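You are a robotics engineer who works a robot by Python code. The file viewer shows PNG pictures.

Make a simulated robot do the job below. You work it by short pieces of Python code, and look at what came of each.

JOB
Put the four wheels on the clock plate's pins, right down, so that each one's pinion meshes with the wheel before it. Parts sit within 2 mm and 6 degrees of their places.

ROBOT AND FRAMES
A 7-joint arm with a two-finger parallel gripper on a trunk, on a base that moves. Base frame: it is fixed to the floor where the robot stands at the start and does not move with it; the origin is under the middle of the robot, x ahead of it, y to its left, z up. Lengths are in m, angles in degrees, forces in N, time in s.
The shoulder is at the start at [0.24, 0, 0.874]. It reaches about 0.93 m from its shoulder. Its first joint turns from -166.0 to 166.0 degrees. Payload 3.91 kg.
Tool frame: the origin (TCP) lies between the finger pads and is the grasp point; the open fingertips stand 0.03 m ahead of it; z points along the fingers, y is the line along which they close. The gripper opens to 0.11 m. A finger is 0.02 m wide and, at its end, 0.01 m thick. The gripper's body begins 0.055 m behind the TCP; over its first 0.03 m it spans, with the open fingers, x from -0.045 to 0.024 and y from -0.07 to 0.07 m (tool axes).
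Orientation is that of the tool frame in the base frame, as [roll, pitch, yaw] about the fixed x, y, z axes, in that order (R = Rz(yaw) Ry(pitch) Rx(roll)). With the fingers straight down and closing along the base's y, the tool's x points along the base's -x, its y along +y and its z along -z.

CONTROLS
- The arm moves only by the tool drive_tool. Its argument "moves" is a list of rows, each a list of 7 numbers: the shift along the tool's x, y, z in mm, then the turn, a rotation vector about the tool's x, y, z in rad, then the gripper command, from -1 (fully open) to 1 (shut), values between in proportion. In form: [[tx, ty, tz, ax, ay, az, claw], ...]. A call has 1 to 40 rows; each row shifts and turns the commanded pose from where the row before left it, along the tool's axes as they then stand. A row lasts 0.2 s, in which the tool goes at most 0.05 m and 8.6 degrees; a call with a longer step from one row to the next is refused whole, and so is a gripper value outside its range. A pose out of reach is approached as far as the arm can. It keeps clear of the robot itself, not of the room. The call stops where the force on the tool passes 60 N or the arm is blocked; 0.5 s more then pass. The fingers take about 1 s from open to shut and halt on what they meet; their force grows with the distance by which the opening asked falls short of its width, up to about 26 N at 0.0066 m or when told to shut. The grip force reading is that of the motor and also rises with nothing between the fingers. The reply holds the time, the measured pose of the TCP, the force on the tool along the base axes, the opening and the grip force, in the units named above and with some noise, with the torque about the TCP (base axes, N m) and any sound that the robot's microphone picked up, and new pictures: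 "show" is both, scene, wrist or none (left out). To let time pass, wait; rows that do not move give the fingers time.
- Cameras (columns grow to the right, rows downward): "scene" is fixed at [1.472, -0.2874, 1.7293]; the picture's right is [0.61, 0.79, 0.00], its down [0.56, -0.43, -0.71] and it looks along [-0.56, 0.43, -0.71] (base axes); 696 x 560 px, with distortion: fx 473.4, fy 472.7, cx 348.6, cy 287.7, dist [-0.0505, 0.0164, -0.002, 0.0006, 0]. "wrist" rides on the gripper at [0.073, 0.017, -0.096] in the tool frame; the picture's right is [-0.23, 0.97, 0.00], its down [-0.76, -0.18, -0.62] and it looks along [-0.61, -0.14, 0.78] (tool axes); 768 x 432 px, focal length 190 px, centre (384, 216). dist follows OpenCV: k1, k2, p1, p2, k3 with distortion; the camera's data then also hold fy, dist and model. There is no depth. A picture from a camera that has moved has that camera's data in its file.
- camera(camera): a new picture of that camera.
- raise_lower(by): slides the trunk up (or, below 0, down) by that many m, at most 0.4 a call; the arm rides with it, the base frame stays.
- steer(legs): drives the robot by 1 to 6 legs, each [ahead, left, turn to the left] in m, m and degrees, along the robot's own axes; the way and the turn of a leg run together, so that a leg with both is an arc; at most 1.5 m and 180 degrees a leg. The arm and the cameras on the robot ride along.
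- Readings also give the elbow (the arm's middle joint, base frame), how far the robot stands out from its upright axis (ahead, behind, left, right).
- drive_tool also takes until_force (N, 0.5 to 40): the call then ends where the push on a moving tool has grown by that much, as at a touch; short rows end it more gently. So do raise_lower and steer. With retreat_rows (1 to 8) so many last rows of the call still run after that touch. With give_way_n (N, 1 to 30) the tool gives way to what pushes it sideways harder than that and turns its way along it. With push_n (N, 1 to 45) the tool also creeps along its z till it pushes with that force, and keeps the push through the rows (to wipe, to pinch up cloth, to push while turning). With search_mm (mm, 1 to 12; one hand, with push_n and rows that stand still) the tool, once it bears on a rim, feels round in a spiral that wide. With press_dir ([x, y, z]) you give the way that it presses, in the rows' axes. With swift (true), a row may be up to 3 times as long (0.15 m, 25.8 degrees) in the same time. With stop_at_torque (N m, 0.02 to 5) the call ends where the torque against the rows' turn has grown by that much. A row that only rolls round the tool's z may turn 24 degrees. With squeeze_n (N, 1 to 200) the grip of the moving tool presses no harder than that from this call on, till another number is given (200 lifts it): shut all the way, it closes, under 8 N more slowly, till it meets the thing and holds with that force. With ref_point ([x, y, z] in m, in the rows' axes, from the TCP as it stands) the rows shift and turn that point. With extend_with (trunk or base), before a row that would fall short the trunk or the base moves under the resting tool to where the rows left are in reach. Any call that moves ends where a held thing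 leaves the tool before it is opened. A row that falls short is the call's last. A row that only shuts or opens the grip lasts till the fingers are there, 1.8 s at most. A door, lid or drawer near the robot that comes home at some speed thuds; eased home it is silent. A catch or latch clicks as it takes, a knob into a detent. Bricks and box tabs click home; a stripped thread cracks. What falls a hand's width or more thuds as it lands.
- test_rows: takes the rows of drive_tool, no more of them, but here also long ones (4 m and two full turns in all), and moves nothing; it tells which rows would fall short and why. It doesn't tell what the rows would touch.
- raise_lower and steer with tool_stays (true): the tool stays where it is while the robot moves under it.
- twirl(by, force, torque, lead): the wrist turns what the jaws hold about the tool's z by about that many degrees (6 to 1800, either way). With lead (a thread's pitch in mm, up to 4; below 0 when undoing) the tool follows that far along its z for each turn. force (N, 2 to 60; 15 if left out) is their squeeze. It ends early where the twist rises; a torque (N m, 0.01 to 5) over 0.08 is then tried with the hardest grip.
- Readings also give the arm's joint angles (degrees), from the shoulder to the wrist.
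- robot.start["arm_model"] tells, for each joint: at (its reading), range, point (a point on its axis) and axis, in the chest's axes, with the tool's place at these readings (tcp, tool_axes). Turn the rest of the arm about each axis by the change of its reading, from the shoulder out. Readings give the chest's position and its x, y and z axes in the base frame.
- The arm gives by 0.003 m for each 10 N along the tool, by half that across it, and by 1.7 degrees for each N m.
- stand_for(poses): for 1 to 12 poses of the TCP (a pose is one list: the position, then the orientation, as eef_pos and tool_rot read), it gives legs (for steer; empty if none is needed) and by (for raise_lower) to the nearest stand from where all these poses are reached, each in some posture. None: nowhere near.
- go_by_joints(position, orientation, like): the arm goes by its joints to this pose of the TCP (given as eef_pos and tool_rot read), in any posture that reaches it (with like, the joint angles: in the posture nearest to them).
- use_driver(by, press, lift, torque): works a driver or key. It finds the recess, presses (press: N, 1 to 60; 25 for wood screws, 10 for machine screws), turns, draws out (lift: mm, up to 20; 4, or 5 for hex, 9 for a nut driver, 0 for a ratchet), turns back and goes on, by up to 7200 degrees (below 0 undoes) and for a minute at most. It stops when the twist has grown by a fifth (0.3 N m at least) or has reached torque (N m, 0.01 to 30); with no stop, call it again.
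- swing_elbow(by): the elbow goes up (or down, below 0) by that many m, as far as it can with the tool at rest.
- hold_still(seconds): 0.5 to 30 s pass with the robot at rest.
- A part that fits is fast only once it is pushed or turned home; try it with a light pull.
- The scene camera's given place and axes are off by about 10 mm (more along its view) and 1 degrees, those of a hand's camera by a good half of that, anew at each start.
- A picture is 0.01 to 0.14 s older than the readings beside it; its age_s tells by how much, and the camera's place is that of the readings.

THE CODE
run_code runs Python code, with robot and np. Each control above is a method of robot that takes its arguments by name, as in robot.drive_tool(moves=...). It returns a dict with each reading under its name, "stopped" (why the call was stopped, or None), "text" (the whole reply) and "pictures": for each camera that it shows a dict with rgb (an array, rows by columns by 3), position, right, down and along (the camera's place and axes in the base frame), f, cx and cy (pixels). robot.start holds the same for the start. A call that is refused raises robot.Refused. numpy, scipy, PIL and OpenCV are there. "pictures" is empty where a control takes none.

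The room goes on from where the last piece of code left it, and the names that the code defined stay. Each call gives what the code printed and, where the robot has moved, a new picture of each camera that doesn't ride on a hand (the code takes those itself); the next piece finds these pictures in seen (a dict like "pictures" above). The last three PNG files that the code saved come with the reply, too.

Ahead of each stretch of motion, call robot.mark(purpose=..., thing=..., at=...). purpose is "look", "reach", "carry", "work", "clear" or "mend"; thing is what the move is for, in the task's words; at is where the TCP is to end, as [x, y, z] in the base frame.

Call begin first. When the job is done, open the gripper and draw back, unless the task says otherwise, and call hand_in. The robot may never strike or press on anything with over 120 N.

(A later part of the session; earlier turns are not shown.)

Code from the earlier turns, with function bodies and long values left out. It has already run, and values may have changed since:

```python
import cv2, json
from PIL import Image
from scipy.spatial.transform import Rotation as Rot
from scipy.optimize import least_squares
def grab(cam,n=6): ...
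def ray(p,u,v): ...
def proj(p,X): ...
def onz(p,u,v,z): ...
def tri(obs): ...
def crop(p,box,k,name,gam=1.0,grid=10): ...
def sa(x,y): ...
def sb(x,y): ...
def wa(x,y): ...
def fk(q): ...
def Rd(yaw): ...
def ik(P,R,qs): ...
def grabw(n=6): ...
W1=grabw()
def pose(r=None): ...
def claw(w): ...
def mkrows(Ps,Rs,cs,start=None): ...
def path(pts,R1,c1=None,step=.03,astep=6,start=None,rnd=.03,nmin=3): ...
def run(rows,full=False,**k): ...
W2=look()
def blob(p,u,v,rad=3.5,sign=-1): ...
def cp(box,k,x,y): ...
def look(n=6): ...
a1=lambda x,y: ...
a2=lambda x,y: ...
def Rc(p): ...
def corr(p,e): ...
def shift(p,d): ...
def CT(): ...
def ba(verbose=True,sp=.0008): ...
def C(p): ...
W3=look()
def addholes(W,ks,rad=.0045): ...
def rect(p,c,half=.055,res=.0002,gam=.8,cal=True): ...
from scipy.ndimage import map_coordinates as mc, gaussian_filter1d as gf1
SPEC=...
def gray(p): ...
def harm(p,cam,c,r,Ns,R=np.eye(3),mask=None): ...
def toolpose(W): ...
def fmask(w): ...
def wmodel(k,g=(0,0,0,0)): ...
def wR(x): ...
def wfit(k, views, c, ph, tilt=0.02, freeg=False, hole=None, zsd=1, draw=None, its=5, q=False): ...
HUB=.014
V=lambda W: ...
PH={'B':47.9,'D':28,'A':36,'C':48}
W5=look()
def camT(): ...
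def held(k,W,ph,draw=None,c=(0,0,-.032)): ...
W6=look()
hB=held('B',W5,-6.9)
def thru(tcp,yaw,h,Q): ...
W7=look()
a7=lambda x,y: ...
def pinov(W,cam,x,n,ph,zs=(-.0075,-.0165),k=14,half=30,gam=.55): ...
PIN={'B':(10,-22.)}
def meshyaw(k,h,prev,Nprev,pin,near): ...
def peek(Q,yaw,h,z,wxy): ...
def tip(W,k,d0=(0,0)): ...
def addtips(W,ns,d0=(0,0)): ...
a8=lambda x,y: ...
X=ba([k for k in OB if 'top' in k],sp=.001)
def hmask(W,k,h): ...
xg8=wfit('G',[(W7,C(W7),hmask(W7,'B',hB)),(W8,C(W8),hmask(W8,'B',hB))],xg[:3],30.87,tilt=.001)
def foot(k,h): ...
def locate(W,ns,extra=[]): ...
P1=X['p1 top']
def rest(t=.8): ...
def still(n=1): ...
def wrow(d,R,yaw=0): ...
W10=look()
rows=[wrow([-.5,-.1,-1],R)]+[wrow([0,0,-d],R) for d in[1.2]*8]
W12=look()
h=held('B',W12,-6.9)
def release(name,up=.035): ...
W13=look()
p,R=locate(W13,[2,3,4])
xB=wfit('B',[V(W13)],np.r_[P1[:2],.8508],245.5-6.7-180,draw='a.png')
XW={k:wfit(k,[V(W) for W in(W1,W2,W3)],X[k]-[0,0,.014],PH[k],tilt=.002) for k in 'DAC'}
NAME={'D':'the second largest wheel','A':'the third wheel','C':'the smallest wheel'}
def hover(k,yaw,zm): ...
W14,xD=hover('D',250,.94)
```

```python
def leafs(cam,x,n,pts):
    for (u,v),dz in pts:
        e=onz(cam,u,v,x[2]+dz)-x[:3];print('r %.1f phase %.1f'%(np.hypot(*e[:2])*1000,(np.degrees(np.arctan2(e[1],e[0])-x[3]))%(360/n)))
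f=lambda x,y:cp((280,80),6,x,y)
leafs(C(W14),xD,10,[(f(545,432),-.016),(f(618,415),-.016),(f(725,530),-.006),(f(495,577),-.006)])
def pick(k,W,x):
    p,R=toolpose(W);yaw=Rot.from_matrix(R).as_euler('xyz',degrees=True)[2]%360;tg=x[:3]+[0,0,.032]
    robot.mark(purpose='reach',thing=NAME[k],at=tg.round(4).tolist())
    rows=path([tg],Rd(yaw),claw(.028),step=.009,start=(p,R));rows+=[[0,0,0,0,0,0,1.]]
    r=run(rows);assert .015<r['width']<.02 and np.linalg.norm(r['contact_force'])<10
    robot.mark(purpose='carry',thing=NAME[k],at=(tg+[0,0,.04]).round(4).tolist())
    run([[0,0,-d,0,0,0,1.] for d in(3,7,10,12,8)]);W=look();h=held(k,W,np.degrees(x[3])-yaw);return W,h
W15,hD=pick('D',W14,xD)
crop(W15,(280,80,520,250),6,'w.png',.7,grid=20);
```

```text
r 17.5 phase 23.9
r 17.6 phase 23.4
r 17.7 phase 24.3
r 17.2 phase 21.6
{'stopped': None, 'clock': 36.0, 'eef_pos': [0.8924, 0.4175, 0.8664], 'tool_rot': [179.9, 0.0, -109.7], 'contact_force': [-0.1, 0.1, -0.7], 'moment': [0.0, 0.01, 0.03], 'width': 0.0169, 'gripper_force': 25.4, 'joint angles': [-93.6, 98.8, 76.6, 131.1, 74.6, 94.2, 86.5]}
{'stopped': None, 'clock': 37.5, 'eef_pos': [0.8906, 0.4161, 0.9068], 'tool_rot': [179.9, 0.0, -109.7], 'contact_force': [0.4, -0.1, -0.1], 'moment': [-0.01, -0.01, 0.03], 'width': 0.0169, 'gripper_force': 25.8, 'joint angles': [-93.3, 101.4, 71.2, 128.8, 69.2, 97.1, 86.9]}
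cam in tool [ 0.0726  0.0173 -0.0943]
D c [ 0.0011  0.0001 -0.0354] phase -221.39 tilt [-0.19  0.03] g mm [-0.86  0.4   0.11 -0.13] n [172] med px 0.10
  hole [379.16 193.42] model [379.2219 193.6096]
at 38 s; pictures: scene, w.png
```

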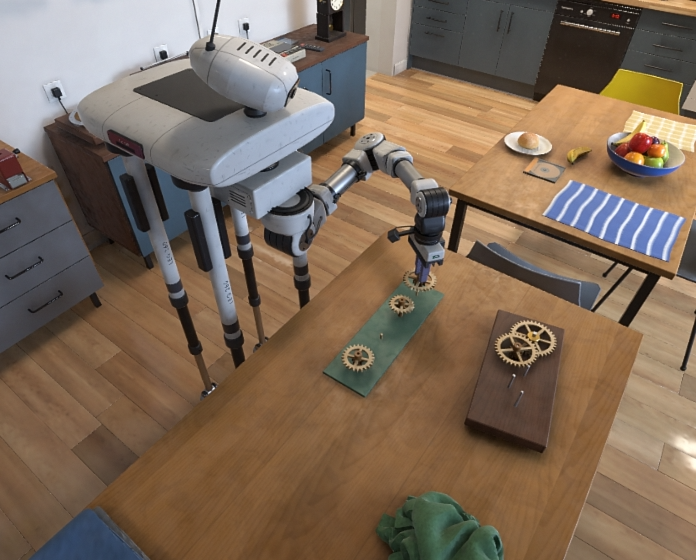

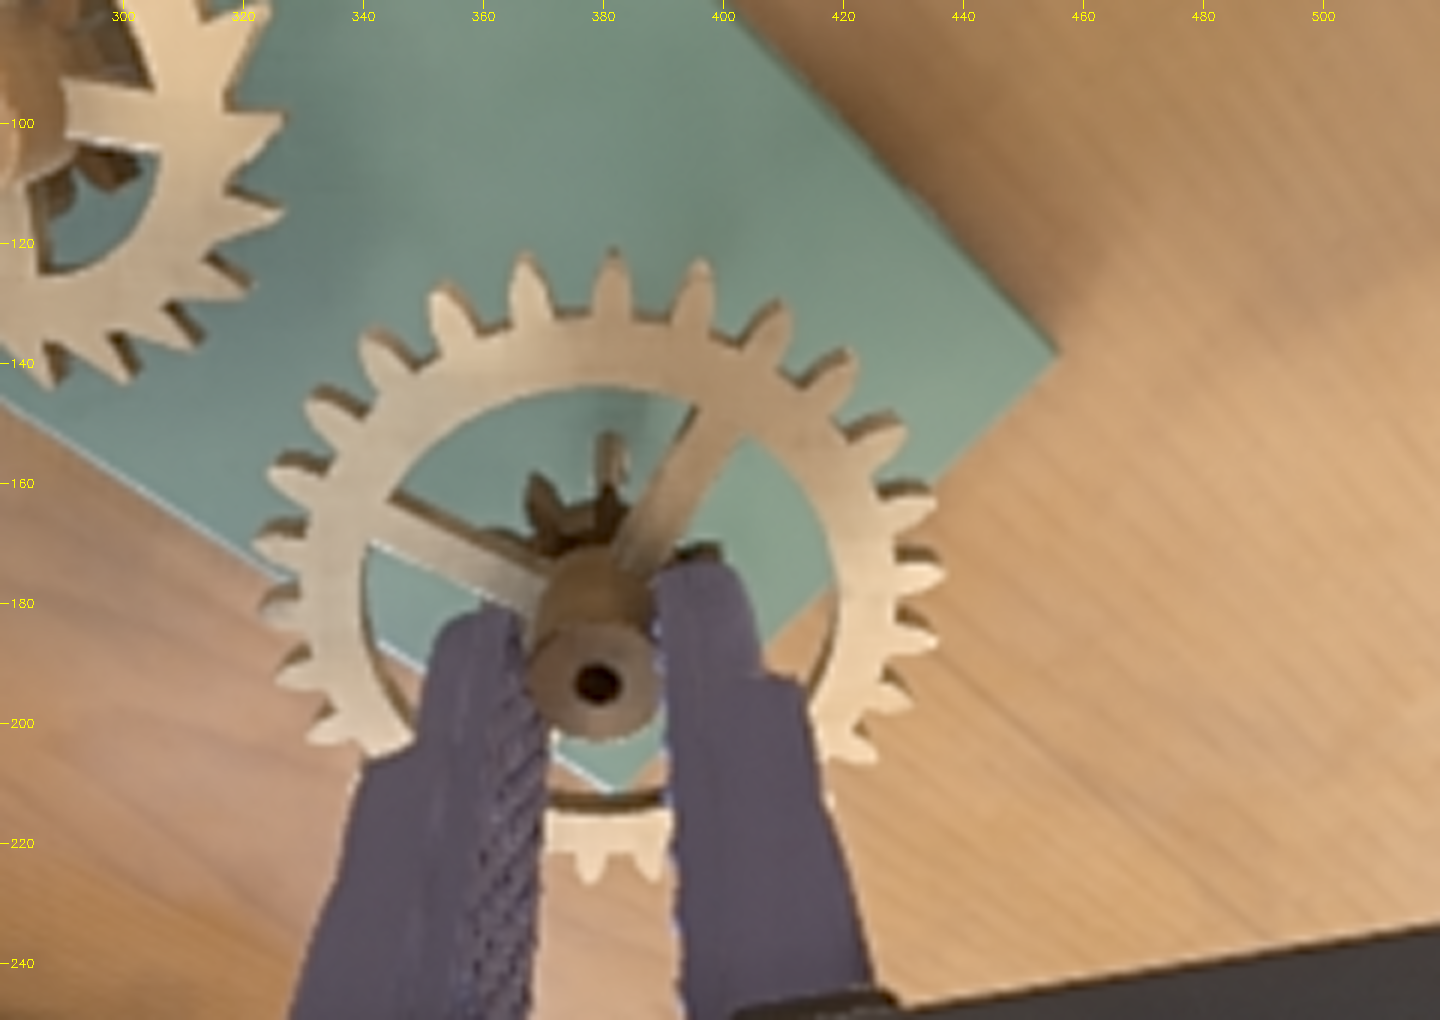

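```python
PIN['D']=(10,23.6)
_ls=least_squares
def wfit(k,views,c,ph,tilt=.02,hole=None,zsd=1,draw=None,its=5,q=False,t0=(0,0)):
    P,Nn,T=wmodel(k); P=P+Nn*np.array(SPEC[k]['g'])[T][:,None]; x=np.r_[c,np.radians(ph),t0,0]
    for it in range(its):
        D=[];rng=[3,2.5,1.5,1.2,1.2,1.2,1.2][it]
        for W,cam,mask in views:
            G=gray(W);R=wR(x);Q=(P+Nn*x[6])@R.T+x[:3];uv=proj(cam,Q)
            tg=proj(cam,Q+1e-4*np.cross([0,0,1],Nn)@R.T)-uv;nn=np.c_[tg[:,1],-tg[:,0]];nn/=np.linalg.norm(nn,axis=1)[:,None]
            nn*=np.sign(((proj(cam,Q+1e-4*Nn@R.T)-uv)*nn).sum(1))[:,None]
            t=np.arange(-rng-1,rng+1.01,.05);S=uv[:,None]+nn[:,None]*t[None,:,None]
            pr=mc(G,[S[...,1],S[...,0]],order=3);gr=-gf1(pr,6,axis=1,order=1)*20;gr[:,np.abs(t)>rng]=-1
            j=gr.argmax(1);ok=(gr.max(1)>12)&(np.abs(t[j])<rng-.15)&(uv[:,0]>3)&(uv[:,1]>3)
            if mask is not None: ok&=mc(mask,[uv[:,1],uv[:,0]],order=0)>0
            hb=x[:3]+np.linspace(0,.014,4)[:,None]*R[:,2]; dd=Q-cam['position'];dd/=np.linalg.norm(dd,axis=1)[:,None]
            ok&=np.min([np.linalg.norm(np.cross(h-cam['position'],dd),axis=1) for h in hb],0)>.0105
            D.append((cam,ok,(uv+nn*t[j][:,None])[ok],nn[ok]))
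        def f(x):
            R=wR(x);Q=(P+Nn*x[6])@R.T+x[:3]
            e=np.concatenate([((proj(cam,Q[ok])-E)*nn).sum(1)/.25 for cam,ok,E,nn in D])
            res=[np.sign(e)*np.sqrt(np.log1p(e*e)),(x[4:6]-t0)/tilt,[x[6]/.0002,(x[2]-c[2])/zsd]]
            if hole is not None: res.append((proj(views[0][1],x[:3]+HUB*R[:,2])[0]-hole)/.08)
            return np.concatenate(res)
        s=least_squares(f,x,x_scale=.001);x=s.x
    if not q: print(k,'c mm',(x[:3]*1000).round(2),'phase %.2f tilt'%np.degrees(x[3]),np.degrees(x[4:6]).round(2),'grow %.2f'%(x[6]*1000),'n',[int(d[1].sum()) for d in D],'med px %.2f'%(.25*np.median(abs(s.fun))))
    if draw:
        E=D[-1][2];box=(max(0,int(E[:,0].min())-15),max(0,int(E[:,1].min())-15),int(E[:,0].max())+15,int(E[:,1].max())+15);im=crop(views[-1][0],box,7,None)
        for e in E: cv2.circle(im,(int((e[0]-box[0]+.5)*7),int((e[1]-box[1]+.5)*7)),2,(255,0,0),-1)
        Image.fromarray(im).save(draw)
    return x
for W in(W5,W6,W7,W10): held('B',W,-6.9)
hD=held('D',W15,-221.4,c=hD[:3])
P2=X['p2 top'];yaw=meshyaw('D',hD,xB,32,P2,248)
def carry(k,h,P,yaw,gap=.012,over=.03):
    tg=P+[0,0,gap]-Rd(yaw)@foot(k,h);p,_=pose()
    robot.mark(purpose='carry',thing=NAME[k],at=[round(tg[0],4),round(tg[1],4),round(.8323-(Rd(yaw)@foot(k,h))[2],4)])
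    a=p+(tg-p)*.12;a[2]=tg[2]+over-.01
    rows=path([a,tg+[0,0,over],tg],Rd(yaw),rnd=.04,step=.034)+still(2)
    t=robot.test_rows(moves=rows)['text'];print(t);assert 'every row' in t
    run(rows);return look()
W16=carry('D',hD,P2,yaw); hD=held('D',W16,-221.4,c=hD[:3])
p,R=locate(W16,[3,4]); print('foot-pin mm',(p+R@foot('D',hD)-P2)*1000,Rot.from_matrix(R).as_euler('xyz',degrees=True))
x=wfit('B',[(W16,C(W16),hmask(W16,'D',hD))],xB[:3],np.degrees(xB[3]),tilt=.002);print((x-xB[:7])[:3]*1000)
crop(W16,(200,80,520,280),5,'w.png',.8,grid=20);
```

```text
B c mm [ -0.65   0.11 -31.03] phase -6.76 tilt [0.2  0.15] grow -0.06 n [208] med px 0.09
  hole [379.81 198.79] model [379.8987 198.7978]
B c mm [ -0.65   0.09 -31.03] phase -6.78 tilt [0.29 0.25] grow -0.11 n [207] med px 0.10
  hole [379.79 198.8 ] model [379.9459 198.7628]
B c mm [ -0.67   0.1  -31.  ] phase -6.78 tilt [0.29 0.31] grow -0.09 n [200] med px 0.10
  hole [379.85 198.79] model [379.9289 198.7976]
B c mm [ -0.64   0.1  -30.95] phase -6.79 tilt [0.29 0.22] grow -0.08 n [196] med px 0.10
  hole [379.82 198.74] model [379.935  198.8255]
D c mm [  1.4    0.07 -34.89] phase -221.40 tilt [-0.2  -0.02] grow -0.14 n [172] med px 0.09
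  hole [379.16 193.42] model [379.2111 193.6699]
dist 63.0 dir -30.3 tooth off -0.93 yaw 260.5
every row is in reach
{'stopped': None, 'clock': 41.2, 'eef_pos': [1.2458, 0.4202, 0.9427], 'tool_rot': [179.8, 0.2, -100.1], 'contact_force': [0.4, 0.0, -0.7], 'mean force': [-0.19, -0.06, -0.15], 'moment': [0.04, 0.05, -0.04], 'width': 0.0169, 'gripper_force': 25.9, 'joint angles': [-32.1, 106.6, 90.0, 51.7, 77.1, 100.4, 95.3]}
cam in tool [ 0.0732  0.0171 -0.0941]
D c mm [  1.33   0.12 -34.96] phase -221.46 tilt [-0.23 -0.01] grow -0.10 n [169] med px 0.10
  hole [379.22 193.32] model [379.162  193.7074]
p3 top pred [351.5 106.2] got [351.61 104.91] area/r2 2.74
p4 top pred [277.9  94.2] got [278.69  93.09] area/r2 2.46
d [ 0.1995  0.4799  1.5559  0.1145 -0.1157 -0.192 ] res [ 0.1   0.12 -0.09 -0.07]
foot-pin mm [ 0.1651  0.5839 10.8876] [ 179.7614    0.0874 -100.1512]
B c mm [1190.05  450.8   851.01] phase 58.66 tilt [0.03 0.02] grow 0.04 n [202] med px 0.09
[-0.5325  0.1096  0.4795]
at 41 s; pictures: scene, w.png
```

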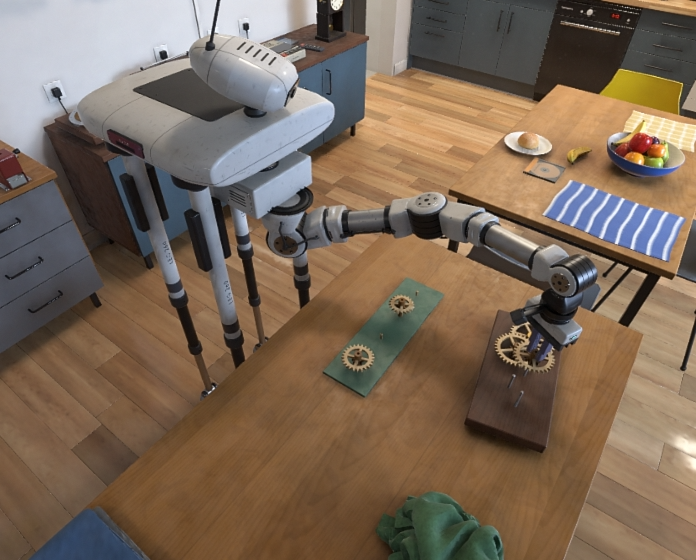

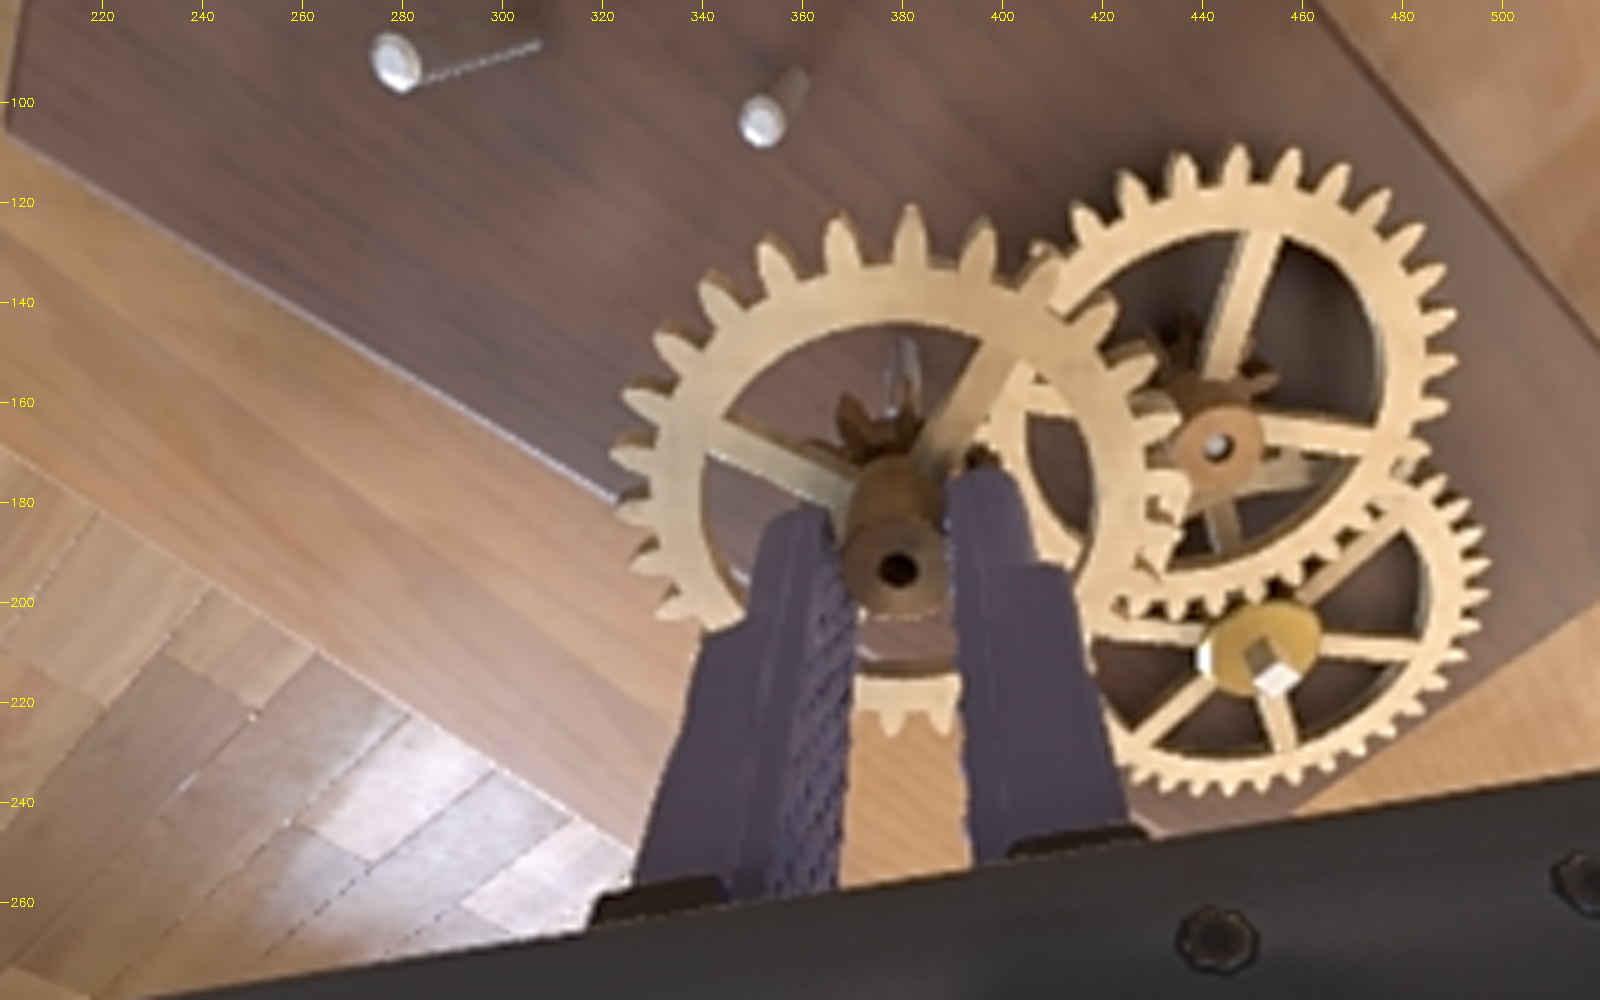

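```python
def gap(W,k,h,P,ns,ref):
    p,R=locate(W,ns);e=(p+R@foot(k,h)-P)*1000;es=[e]
    for kk,xx in ref:
        x=wfit(kk,[(W,C(W),hmask(W,k,h))],xx[:3],np.degrees(xx[3]),tilt=.002);es.append(e-(x[:3]-xx[:3])*1000)
    print('foot-pin mm',np.round(es,2).tolist(),Rot.from_matrix(R).as_euler('xyz',degrees=True).round(2));return np.mean(es,0),R
e=np.array([.45,.5,10.7])
run([wrow(np.r_[-e[:2],-(e[2]-3.5)]*f,R,.6*f) for f in(.3,.4,.3)]+still(2));W17=look()
e,R=gap(W17,'D',hD,P2,[3,4],[('B',xB)])
def lower(e,R,depth,f=6):
    tot=e[2]+depth+2.5;ds=[1.5,1.5,1.5,1.5];m=tot-6-14;nn=int(np.ceil(m/3.5));ds+=[m/nn]*nn+[2,2,2,2,1.5,1.5,1.5,1.5]
    rows=[wrow([-e[0],-e[1],-ds[0]],R)]+[wrow([0,0,-d],R) for d in ds[1:]]
    r=run(rows,until_force=f);rest(.5);return look()
if np.hypot(*e[:2])<1.2:
    W18=lower(e,R,(P2[2]-.8323)*1000);h=held('D',W18,-221.4,c=hD[:3]);e,R=gap(W18,'D',h,np.r_[P2[:2],.8323],[3,4],[('B',xB)])
    crop(W18,(220,80,540,280),5,'w.png',.8,grid=20);
```

```text
{'stopped': None, 'clock': 42.4, 'eef_pos': [1.2458, 0.4198, 0.9358], 'tool_rot': [179.8, 0.1, -99.1], 'contact_force': [-0.3, 0.1, -0.3], 'mean force': [-0.69, -0.18, -0.2], 'moment': [0.05, 0.0, -0.02], 'width': 0.0169, 'gripper_force': 26.7, 'joint angles': [-32.3, 106.0, 90.2, 52.2, 77.2, 99.8, 93.9]}
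cam in tool [ 0.0731  0.0156 -0.0948]
p3 top pred [353.  107.3] got [352.39 105.68] area/r2 3.13
p4 top pred [276.1  93.3] got [275.26  92.67] area/r2 2.50
d [-0.1745  0.7127  0.3221  0.3715  0.0559 -1.0675] res [-0.06  0.51  0.06 -0.44]
B c mm [1190.39  451.15  850.75] phase 58.60 tilt [0.04 0.03] grow 0.03 n [212] med px 0.10
foot-pin mm [[0.66, 0.4, 3.16], [0.85, -0.06, 2.95]] [179.8    0.09 -99.19]
{'stopped': None, 'clock': 46.4, 'eef_pos': [1.244, 0.4206, 0.8966], 'tool_rot': [-179.7, 0.0, -99.1], 'contact_force': [0.5, -0.6, 5.0], 'moment': [-0.02, -0.02, 0.0], 'width': 0.0169, 'gripper_force': 26.1, 'joint angles': [-34.5, 103.1, 91.1, 57.0, 78.4, 96.0, 91.9]}
[1.244, 0.4205, 0.8966] [-179.7, 0.0, -99.1] [0.1, 0.1, 5.1] [-34.5, 103.1, 91.1, 57.1, 78.4, 96.0, 91.9]
cam in tool [ 0.0746  0.0172 -0.0942]
D c mm [  1.36   0.1  -34.89] phase -221.53 tilt [-0.27 -0.09] grow -0.06 n [183] med px 0.09
  hole [379.28 193.6 ] model [379.1594 193.7433]
p3 top pred [340.4 121.3] got [341.24 120.52] area/r2 2.84
p4 top pred [236.4 104.6] got [237.06 103.99] area/r2 2.26
d [ 0.5856  0.1142 -0.0454  0.1461 -0.0101 -0.4603] res [-0.05  0.17  0.03 -0.15]
B c mm [1190.07  450.78  851.17] phase 58.68 tilt [0.02 0.01] grow -0.02 n [222] med px 0.10
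foot-pin mm [[-1.01, -0.36, 0.45], [-0.5, -0.45, -0.19]] [-179.79   -0.    -99.12]
at 47 s; pictures: scene, w.png
```

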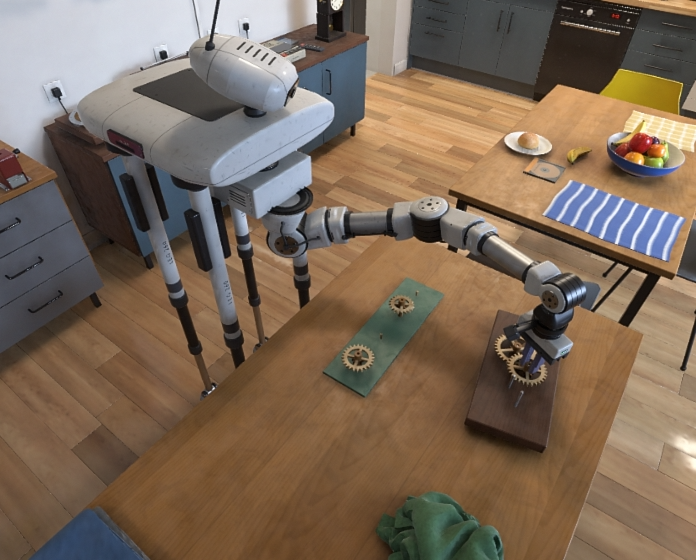

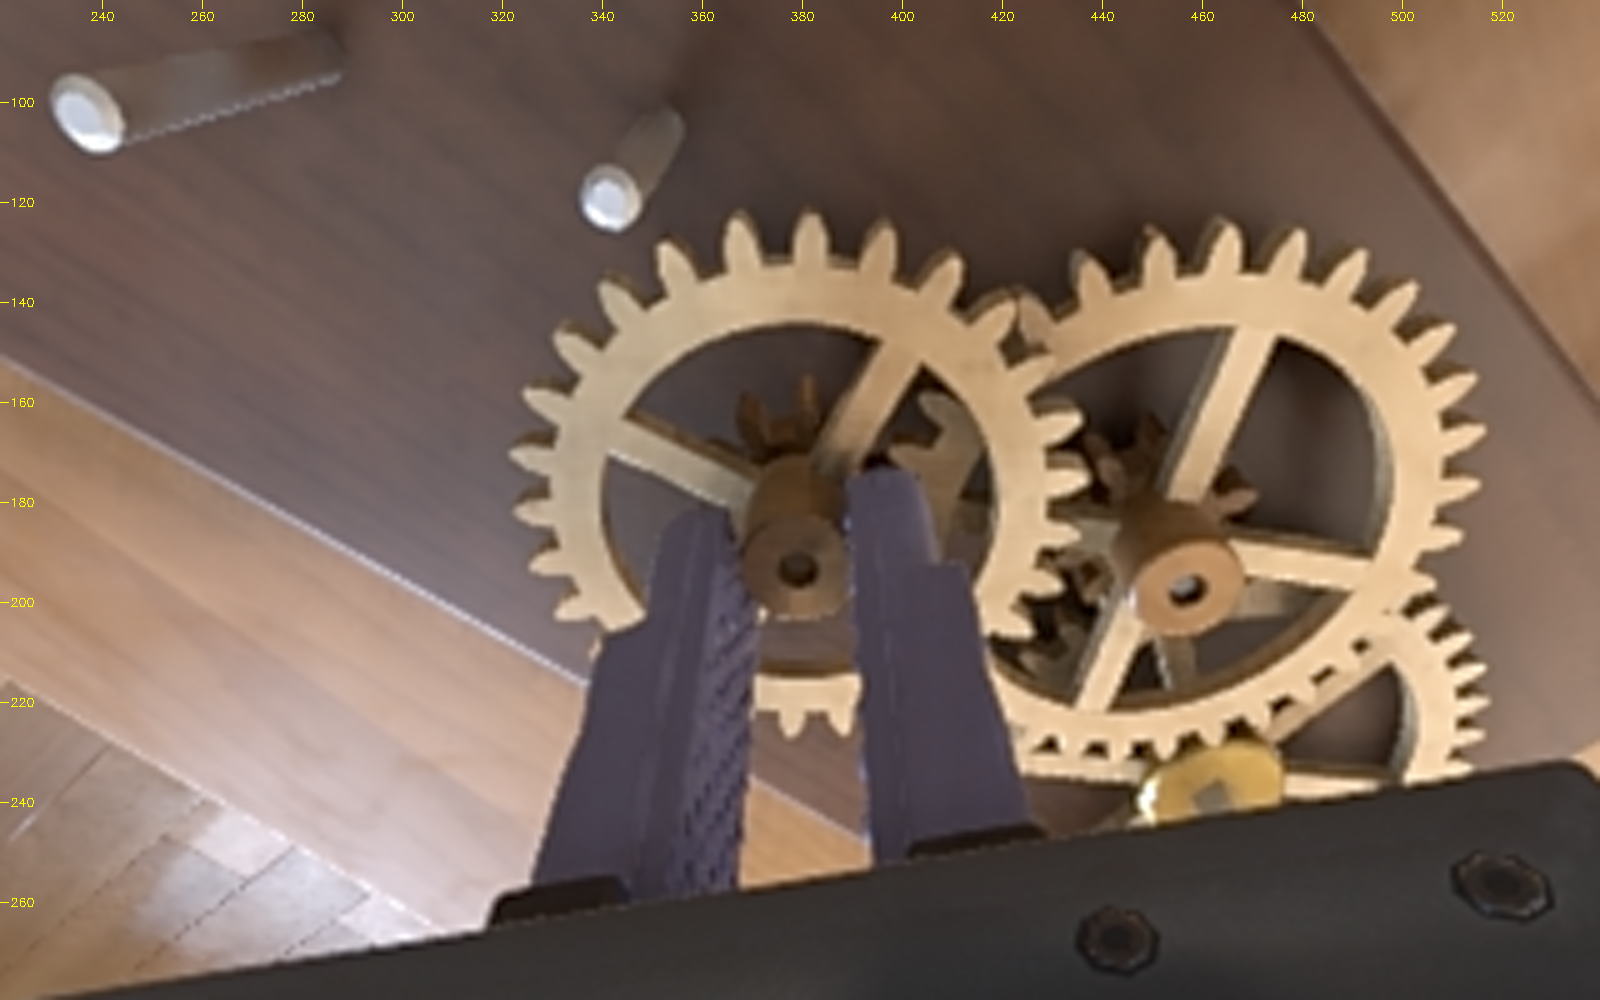

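```python
release(NAME['D']); W19=look()
p,R=locate(W19,[3,4])
xB2=wfit('B',[V(W19)],xB[:3],58.7,tilt=.002)
xD2=wfit('D',[V(W19)],np.r_[P2[:2],.8598],260.9-221.5)
crop(W19,(220,60,540,260),5,'a.png',.8,grid=20);
W20,xA=hover('A',255,.955)
crop(W20,(280,80,520,250),6,'w.png',.7,grid=20);
```

```text
{'stopped': None, 'clock': 48.7, 'eef_pos': [1.2437, 0.4206, 0.9288], 'tool_rot': [-179.7, 0.0, -99.1], 'contact_force': [-0.4, -0.1, -1.1], 'moment': [-0.03, -0.02, -0.03], 'width': 0.0356, 'gripper_force': 0.1, 'joint angles': [-33.6, 105.5, 90.0, 54.3, 77.3, 98.7, 93.2]}
cam in tool [ 0.0729  0.0162 -0.0938]
p3 top pred [348.5 109.3] got [347.79 109.38] area/r2 2.89
p4 top pred [267.5  94.7] got [266.47  94.66] area/r2 2.67
d [-0.3703  0.2009 -0.3936  0.0147  0.0735  0.0797] res [-0.01 -0.03  0.01  0.02]
B c mm [1189.92  450.84  851.01] phase 58.72 tilt [-0.02  0.02] grow 0.01 n [209] med px 0.10
D c mm [1243.85  418.65  860.19] phase 39.39 tilt [-0.15  0.04] grow -0.01 n [240] med px 0.10
every row is in reach
{'stopped': None, 'clock': 52.2, 'eef_pos': [0.9802, 0.1387, 0.8963], 'tool_rot': [179.8, -0.2, -105.0], 'contact_force': [-0.2, -0.2, 0.0], 'mean force': [0.31, -0.04, -0.04], 'moment': [0.02, -0.02, 0.03], 'width': 0.0356, 'gripper_force': 0.1, 'joint angles': [-45.6, 106.1, 74.9, 129.3, 67.8, 91.1, 34.9]}
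cam in tool [ 0.0724  0.0176 -0.0957]
A c mm [979.52 139.86 842.61] phase 36.17 tilt [ 0.   -0.09] grow -0.09 n [171] med px 0.09
wheel in tool [-0.6902  0.2524 53.3183]
at 52 s; pictures: scene, a.png, w.png
```

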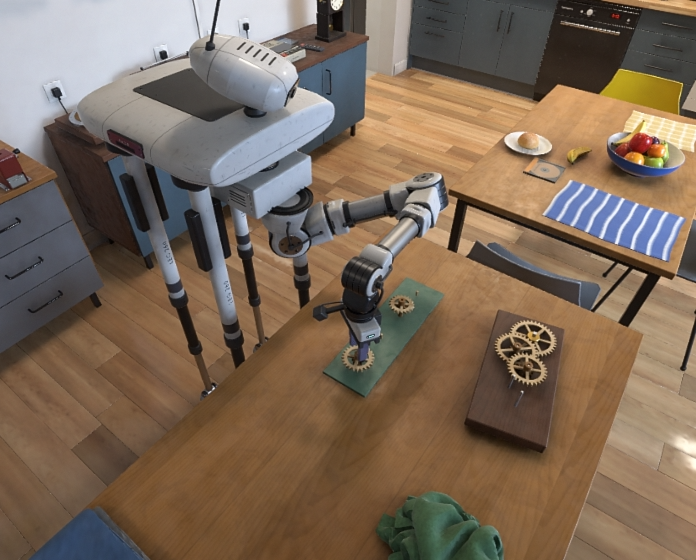

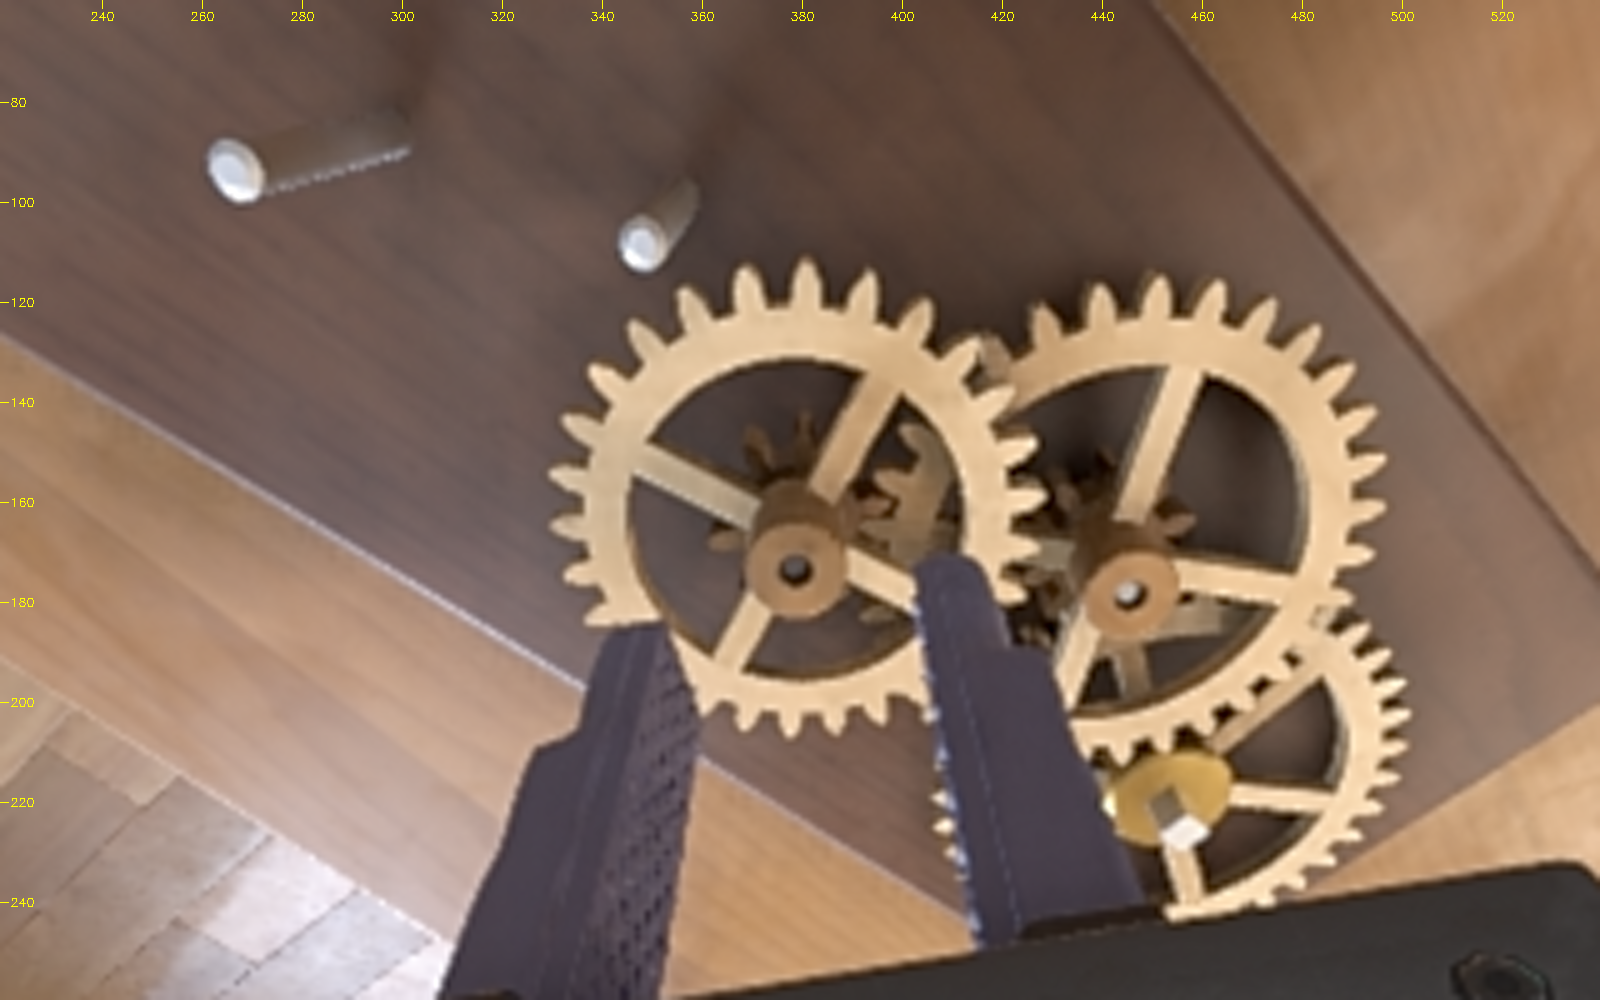

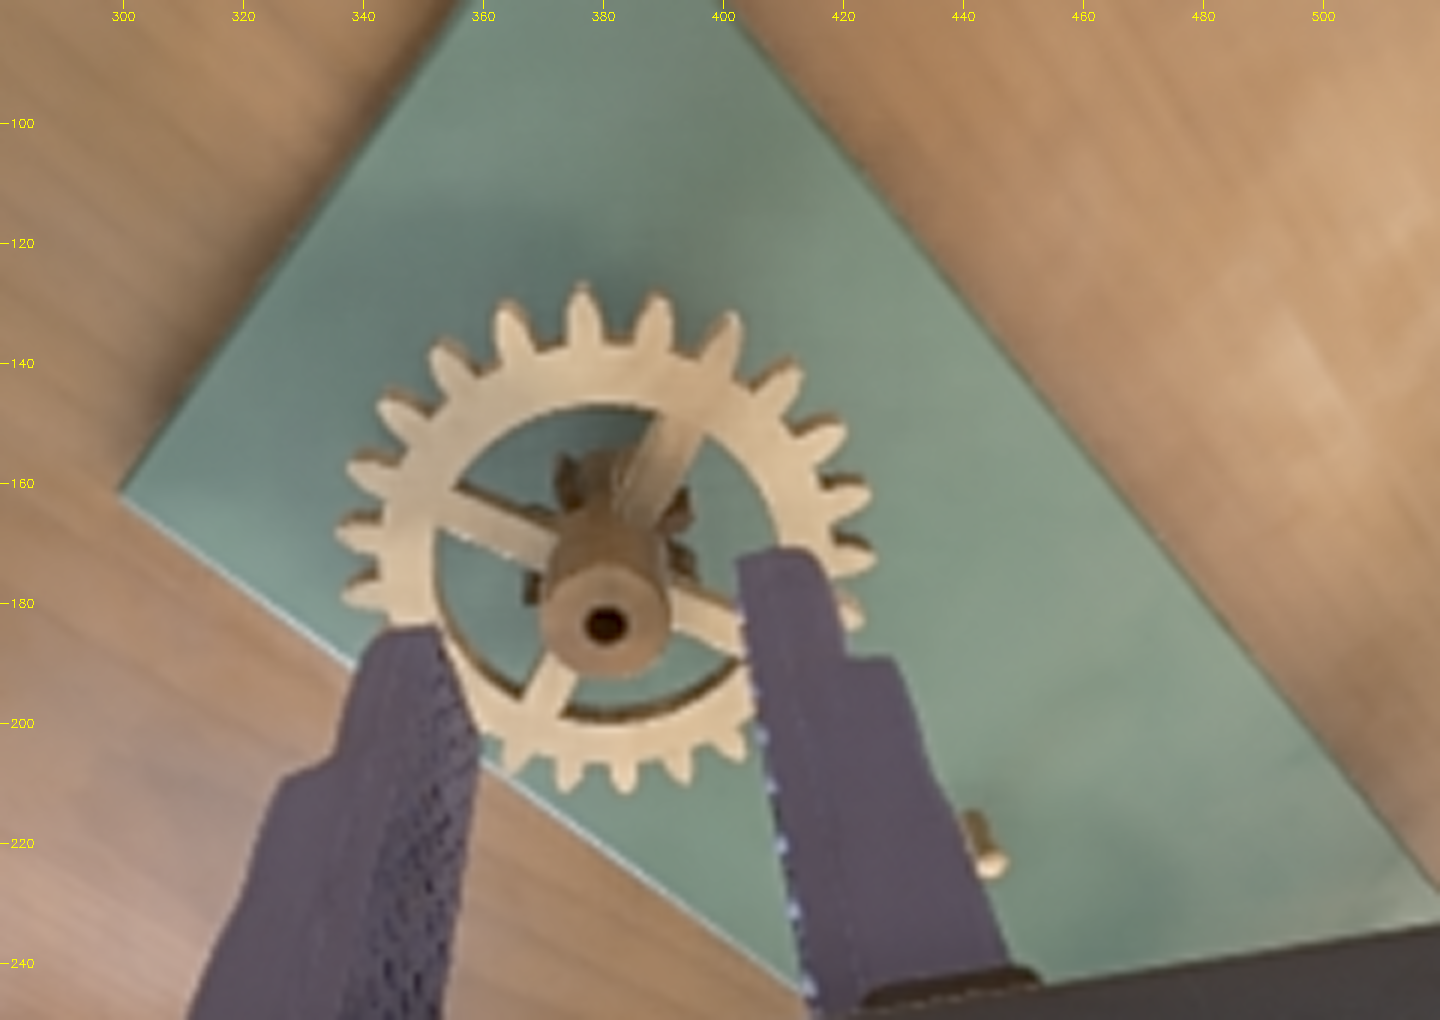

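```python
leafs(C(W20),xA,8,[(f(565,453),-.016),(f(688,485),-.016),(f(694,518),-.006)])
x=xA.copy();x[2]-=.001
W21,hA=pick('A',W20,x)
ph=7
xa2=wfit('A',[V(W2)],XW['A'][:3],36,tilt=.002,q=True);xa3=wfit('A',[V(W3)],XW['A'][:3],36,tilt=.002,q=True)
Image.fromarray(np.vstack([np.hstack([pinov(W2,C(W2),xa2,8,ph,(-.006,-.016),k=20,half=18),pinov(W3,C(W3),xa3,8,ph,(-.006,-.016),k=10,half=36)]),np.hstack([pinov(W20,C(W20),xA,8,ph,(-.006,-.016),k=15,half=24),pinov(W21,camT(),hA,8,ph,(-.006,-.016),k=15,half=24)])])).save('a.png')
crop(W21,(280,80,520,250),6,'w.png',.7,grid=20);
```

```text
r 14.1 phase 6.4
r 14.6 phase 12.4
r 14.4 phase 8.2
{'stopped': None, 'clock': 54.1, 'eef_pos': [0.9797, 0.1425, 0.8737], 'tool_rot': [179.9, 0.3, -105.0], 'contact_force': [-0.4, 0.4, -0.4], 'moment': [0.0, -0.01, 0.0], 'width': 0.0166, 'gripper_force': 26.1, 'joint angles': [-45.8, 104.9, 77.9, 130.8, 71.1, 89.4, 34.4]}
{'stopped': None, 'clock': 55.5, 'eef_pos': [0.9794, 0.1432, 0.9162], 'tool_rot': [179.9, 0.3, -105.0], 'contact_force': [-0.7, -0.3, 0.0], 'moment': [-0.02, 0.0, 0.02], 'width': 0.0166, 'gripper_force': 26.1, 'joint angles': [-46.1, 107.3, 72.2, 128.3, 65.7, 92.7, 35.5]}
cam in tool [ 0.073   0.0173 -0.0945]
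A c mm [  2.54   0.12 -30.26] phase -218.77 tilt [ 0.5  -0.34] grow -0.15 n [132] med px 0.09
  hole [378.66 195.5 ] model [378.9507 195.8258]
at 56 s; pictures: scene, a.png, w.png
```

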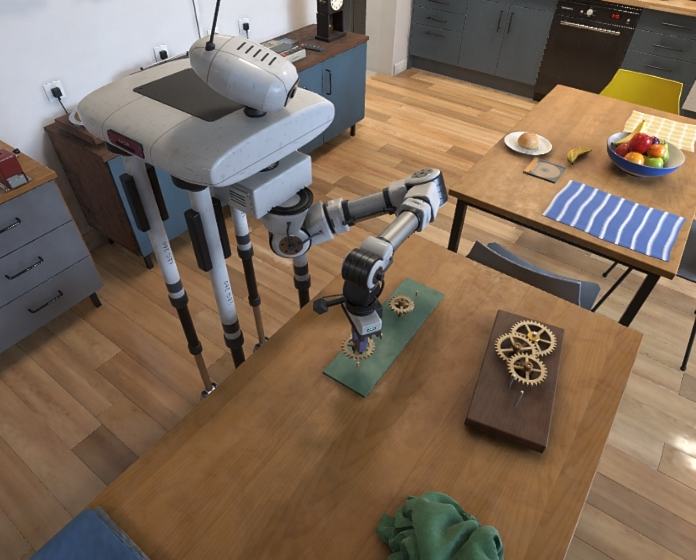

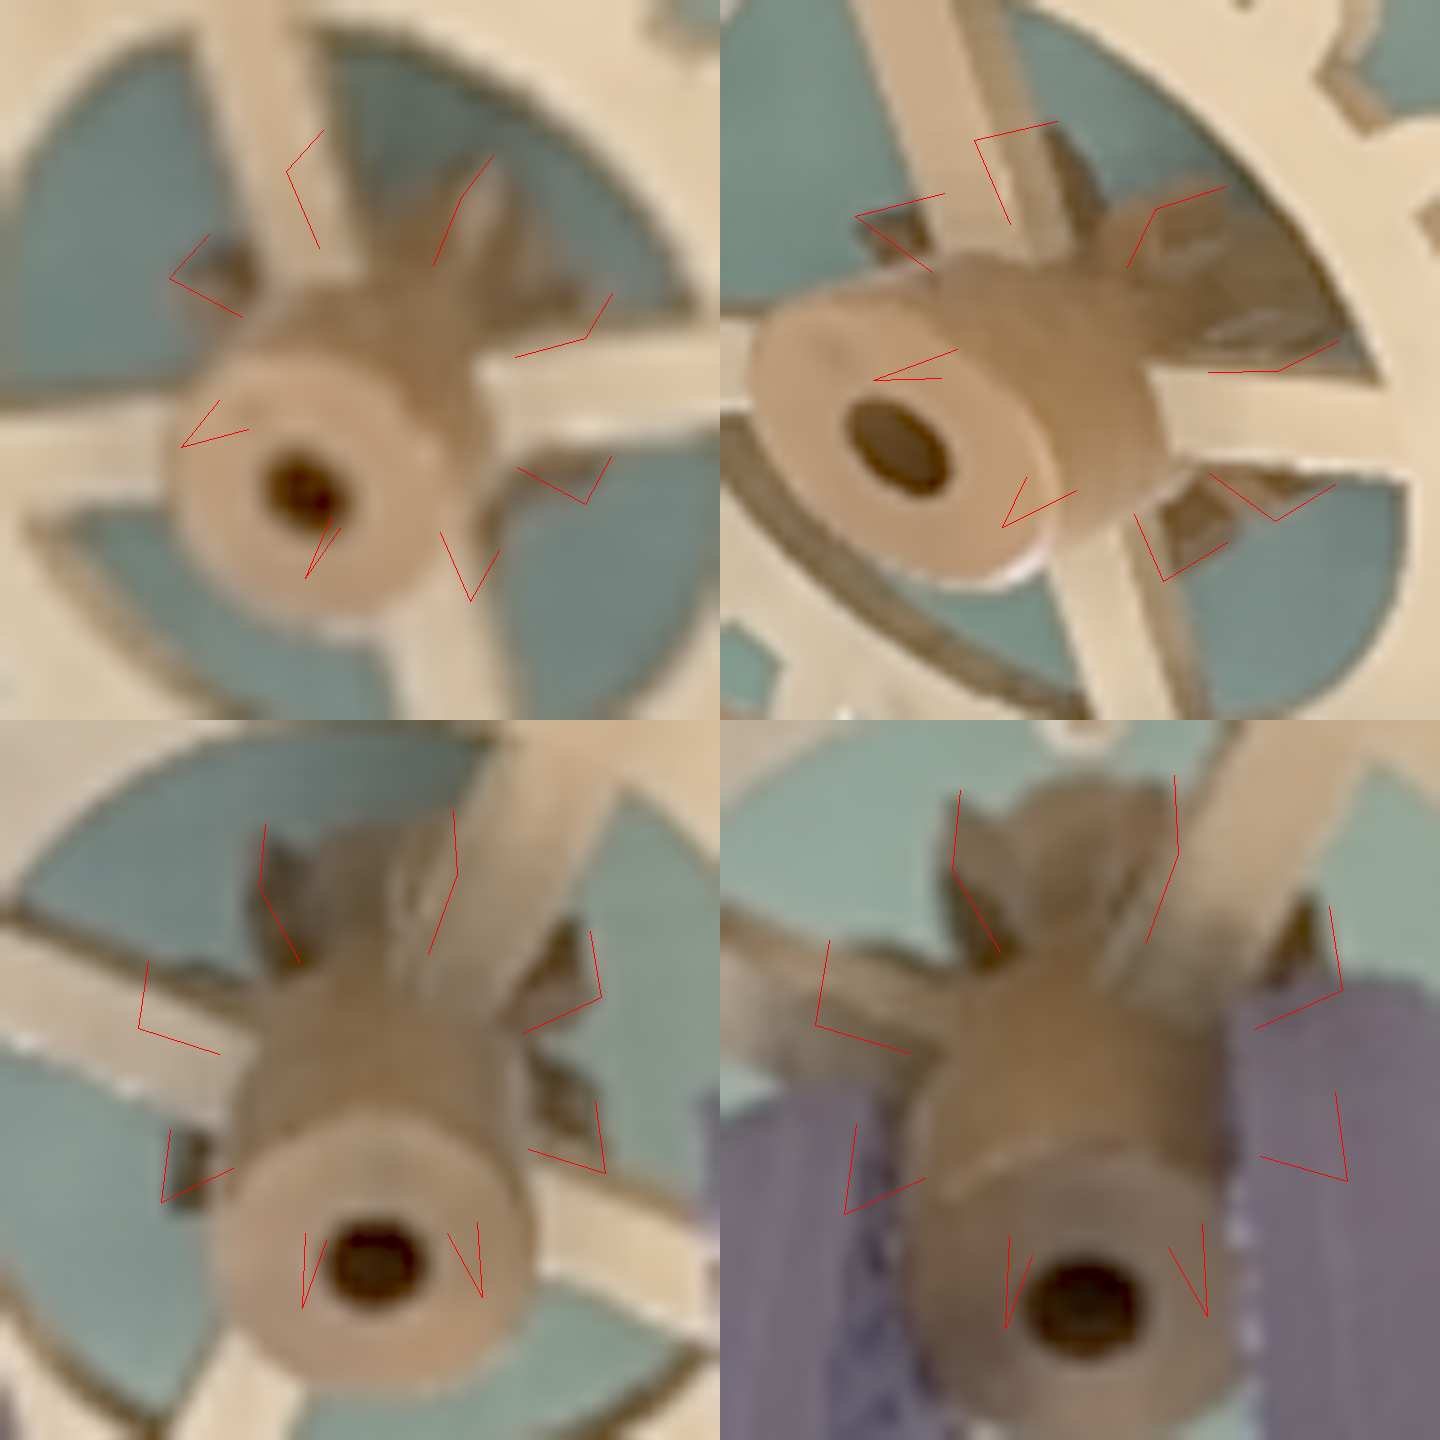

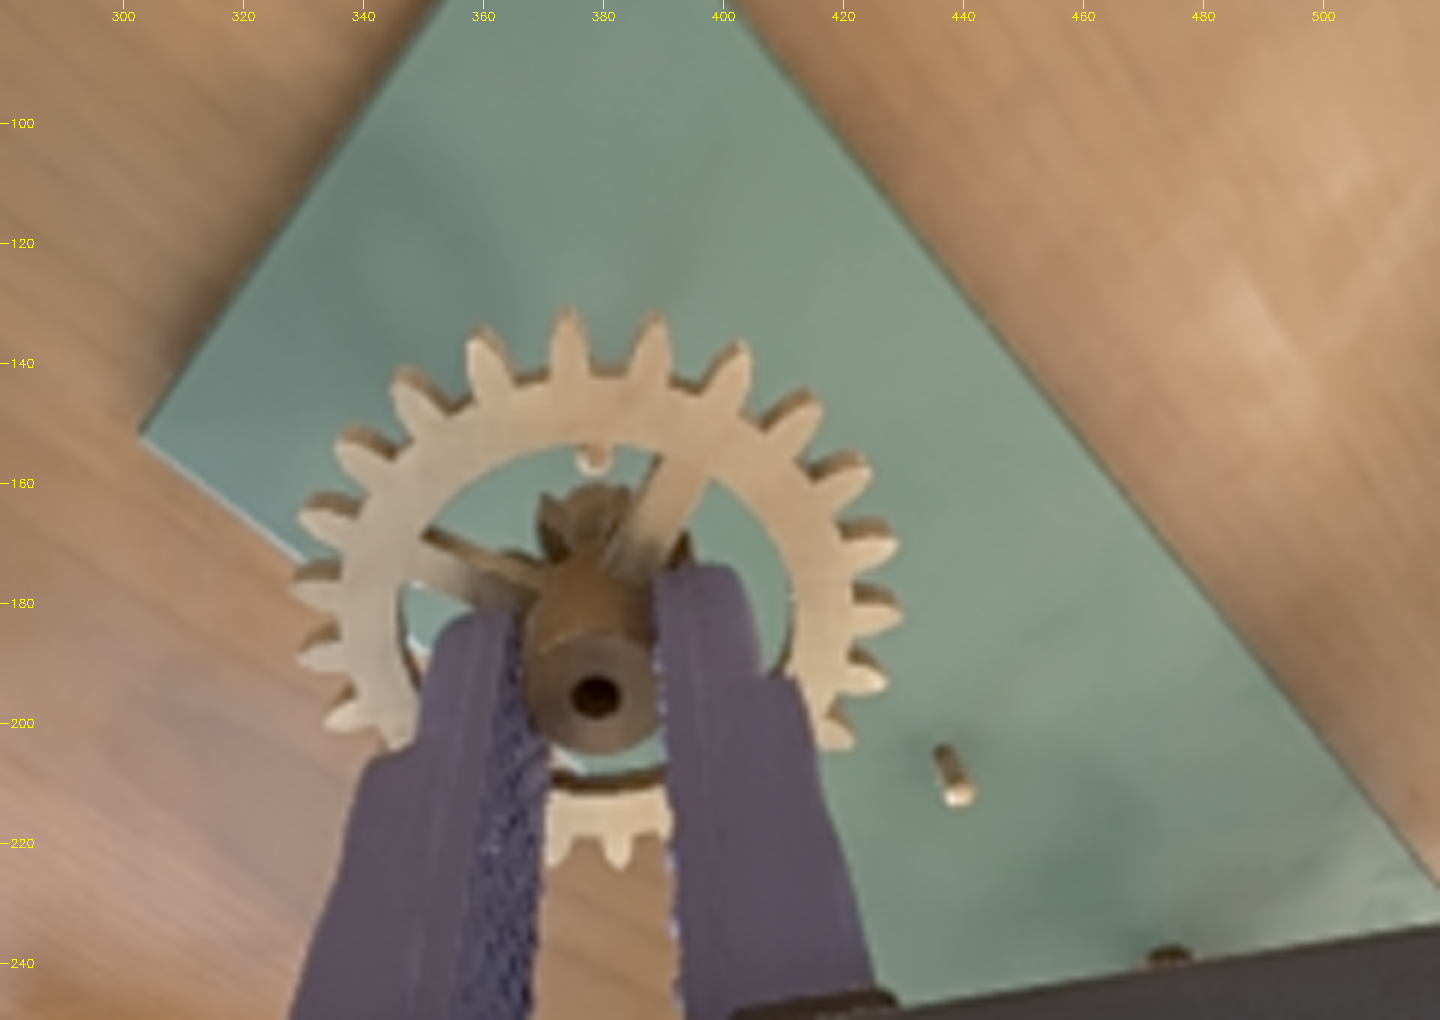

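```python
PIN['A']=(8,9.);hA[4]=np.radians(.15)
P3=X['p3 top'];yaw=meshyaw('A',hA,xD2,28,P3,255)
W22=carry('A',hA,P3,yaw,gap=.010);hA=held('A',W22,-218.8,c=hA[:3]);hA[4]=np.radians(.15)
e,R=gap(W22,'A',hA,P3,[4],[('B',xB2),('D',xD2)])
crop(W22,(220,80,540,280),5,'w.png',.8,grid=20);
```

```text
dist 53.6 dir -90.0 tooth off 0.85 yaw 274.2
every row is in reach
{'stopped': None, 'clock': 59.2, 'eef_pos': [1.2452, 0.3668, 0.9541], 'tool_rot': [-179.9, -0.2, -86.1], 'contact_force': [0.3, -1.3, 0.2], 'mean force': [0.27, -0.04, -0.24], 'moment': [0.02, 0.0, 0.0], 'width': 0.0166, 'gripper_force': 25.9, 'joint angles': [-31.2, 105.7, 84.7, 58.1, 79.1, 102.6, 73.0]}
cam in tool [ 0.0736  0.0179 -0.0933]
A c mm [  2.44   0.15 -30.39] phase -218.78 tilt [ 0.47 -0.24] grow -0.10 n [125] med px 0.05
  hole [379.05 195.47] model [378.926  195.8259]
p4 top pred [328.4 146.6] got [328.34 145.94] area/r2 3.37
d [ 0.0904  0.4609  0.1551  0.0819 -0.023   0.0206] res [-0.    0.01]
B c mm [1190.5   451.42  850.35] phase 58.56 tilt [0.01 0.03] grow 0.12 n [157] med px 0.09
D c mm [1229.6   379.91  916.94] phase 28.72 tilt [-0. -0.] grow -0.06 n [20] med px 0.10
foot-pin mm [[1.19, -0.68, 6.31], [0.62, -1.25, 6.97], [15.45, 38.06, -50.44]] [-179.94   -0.17  -86.12]
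at 59 s; pictures: scene, w.png
```

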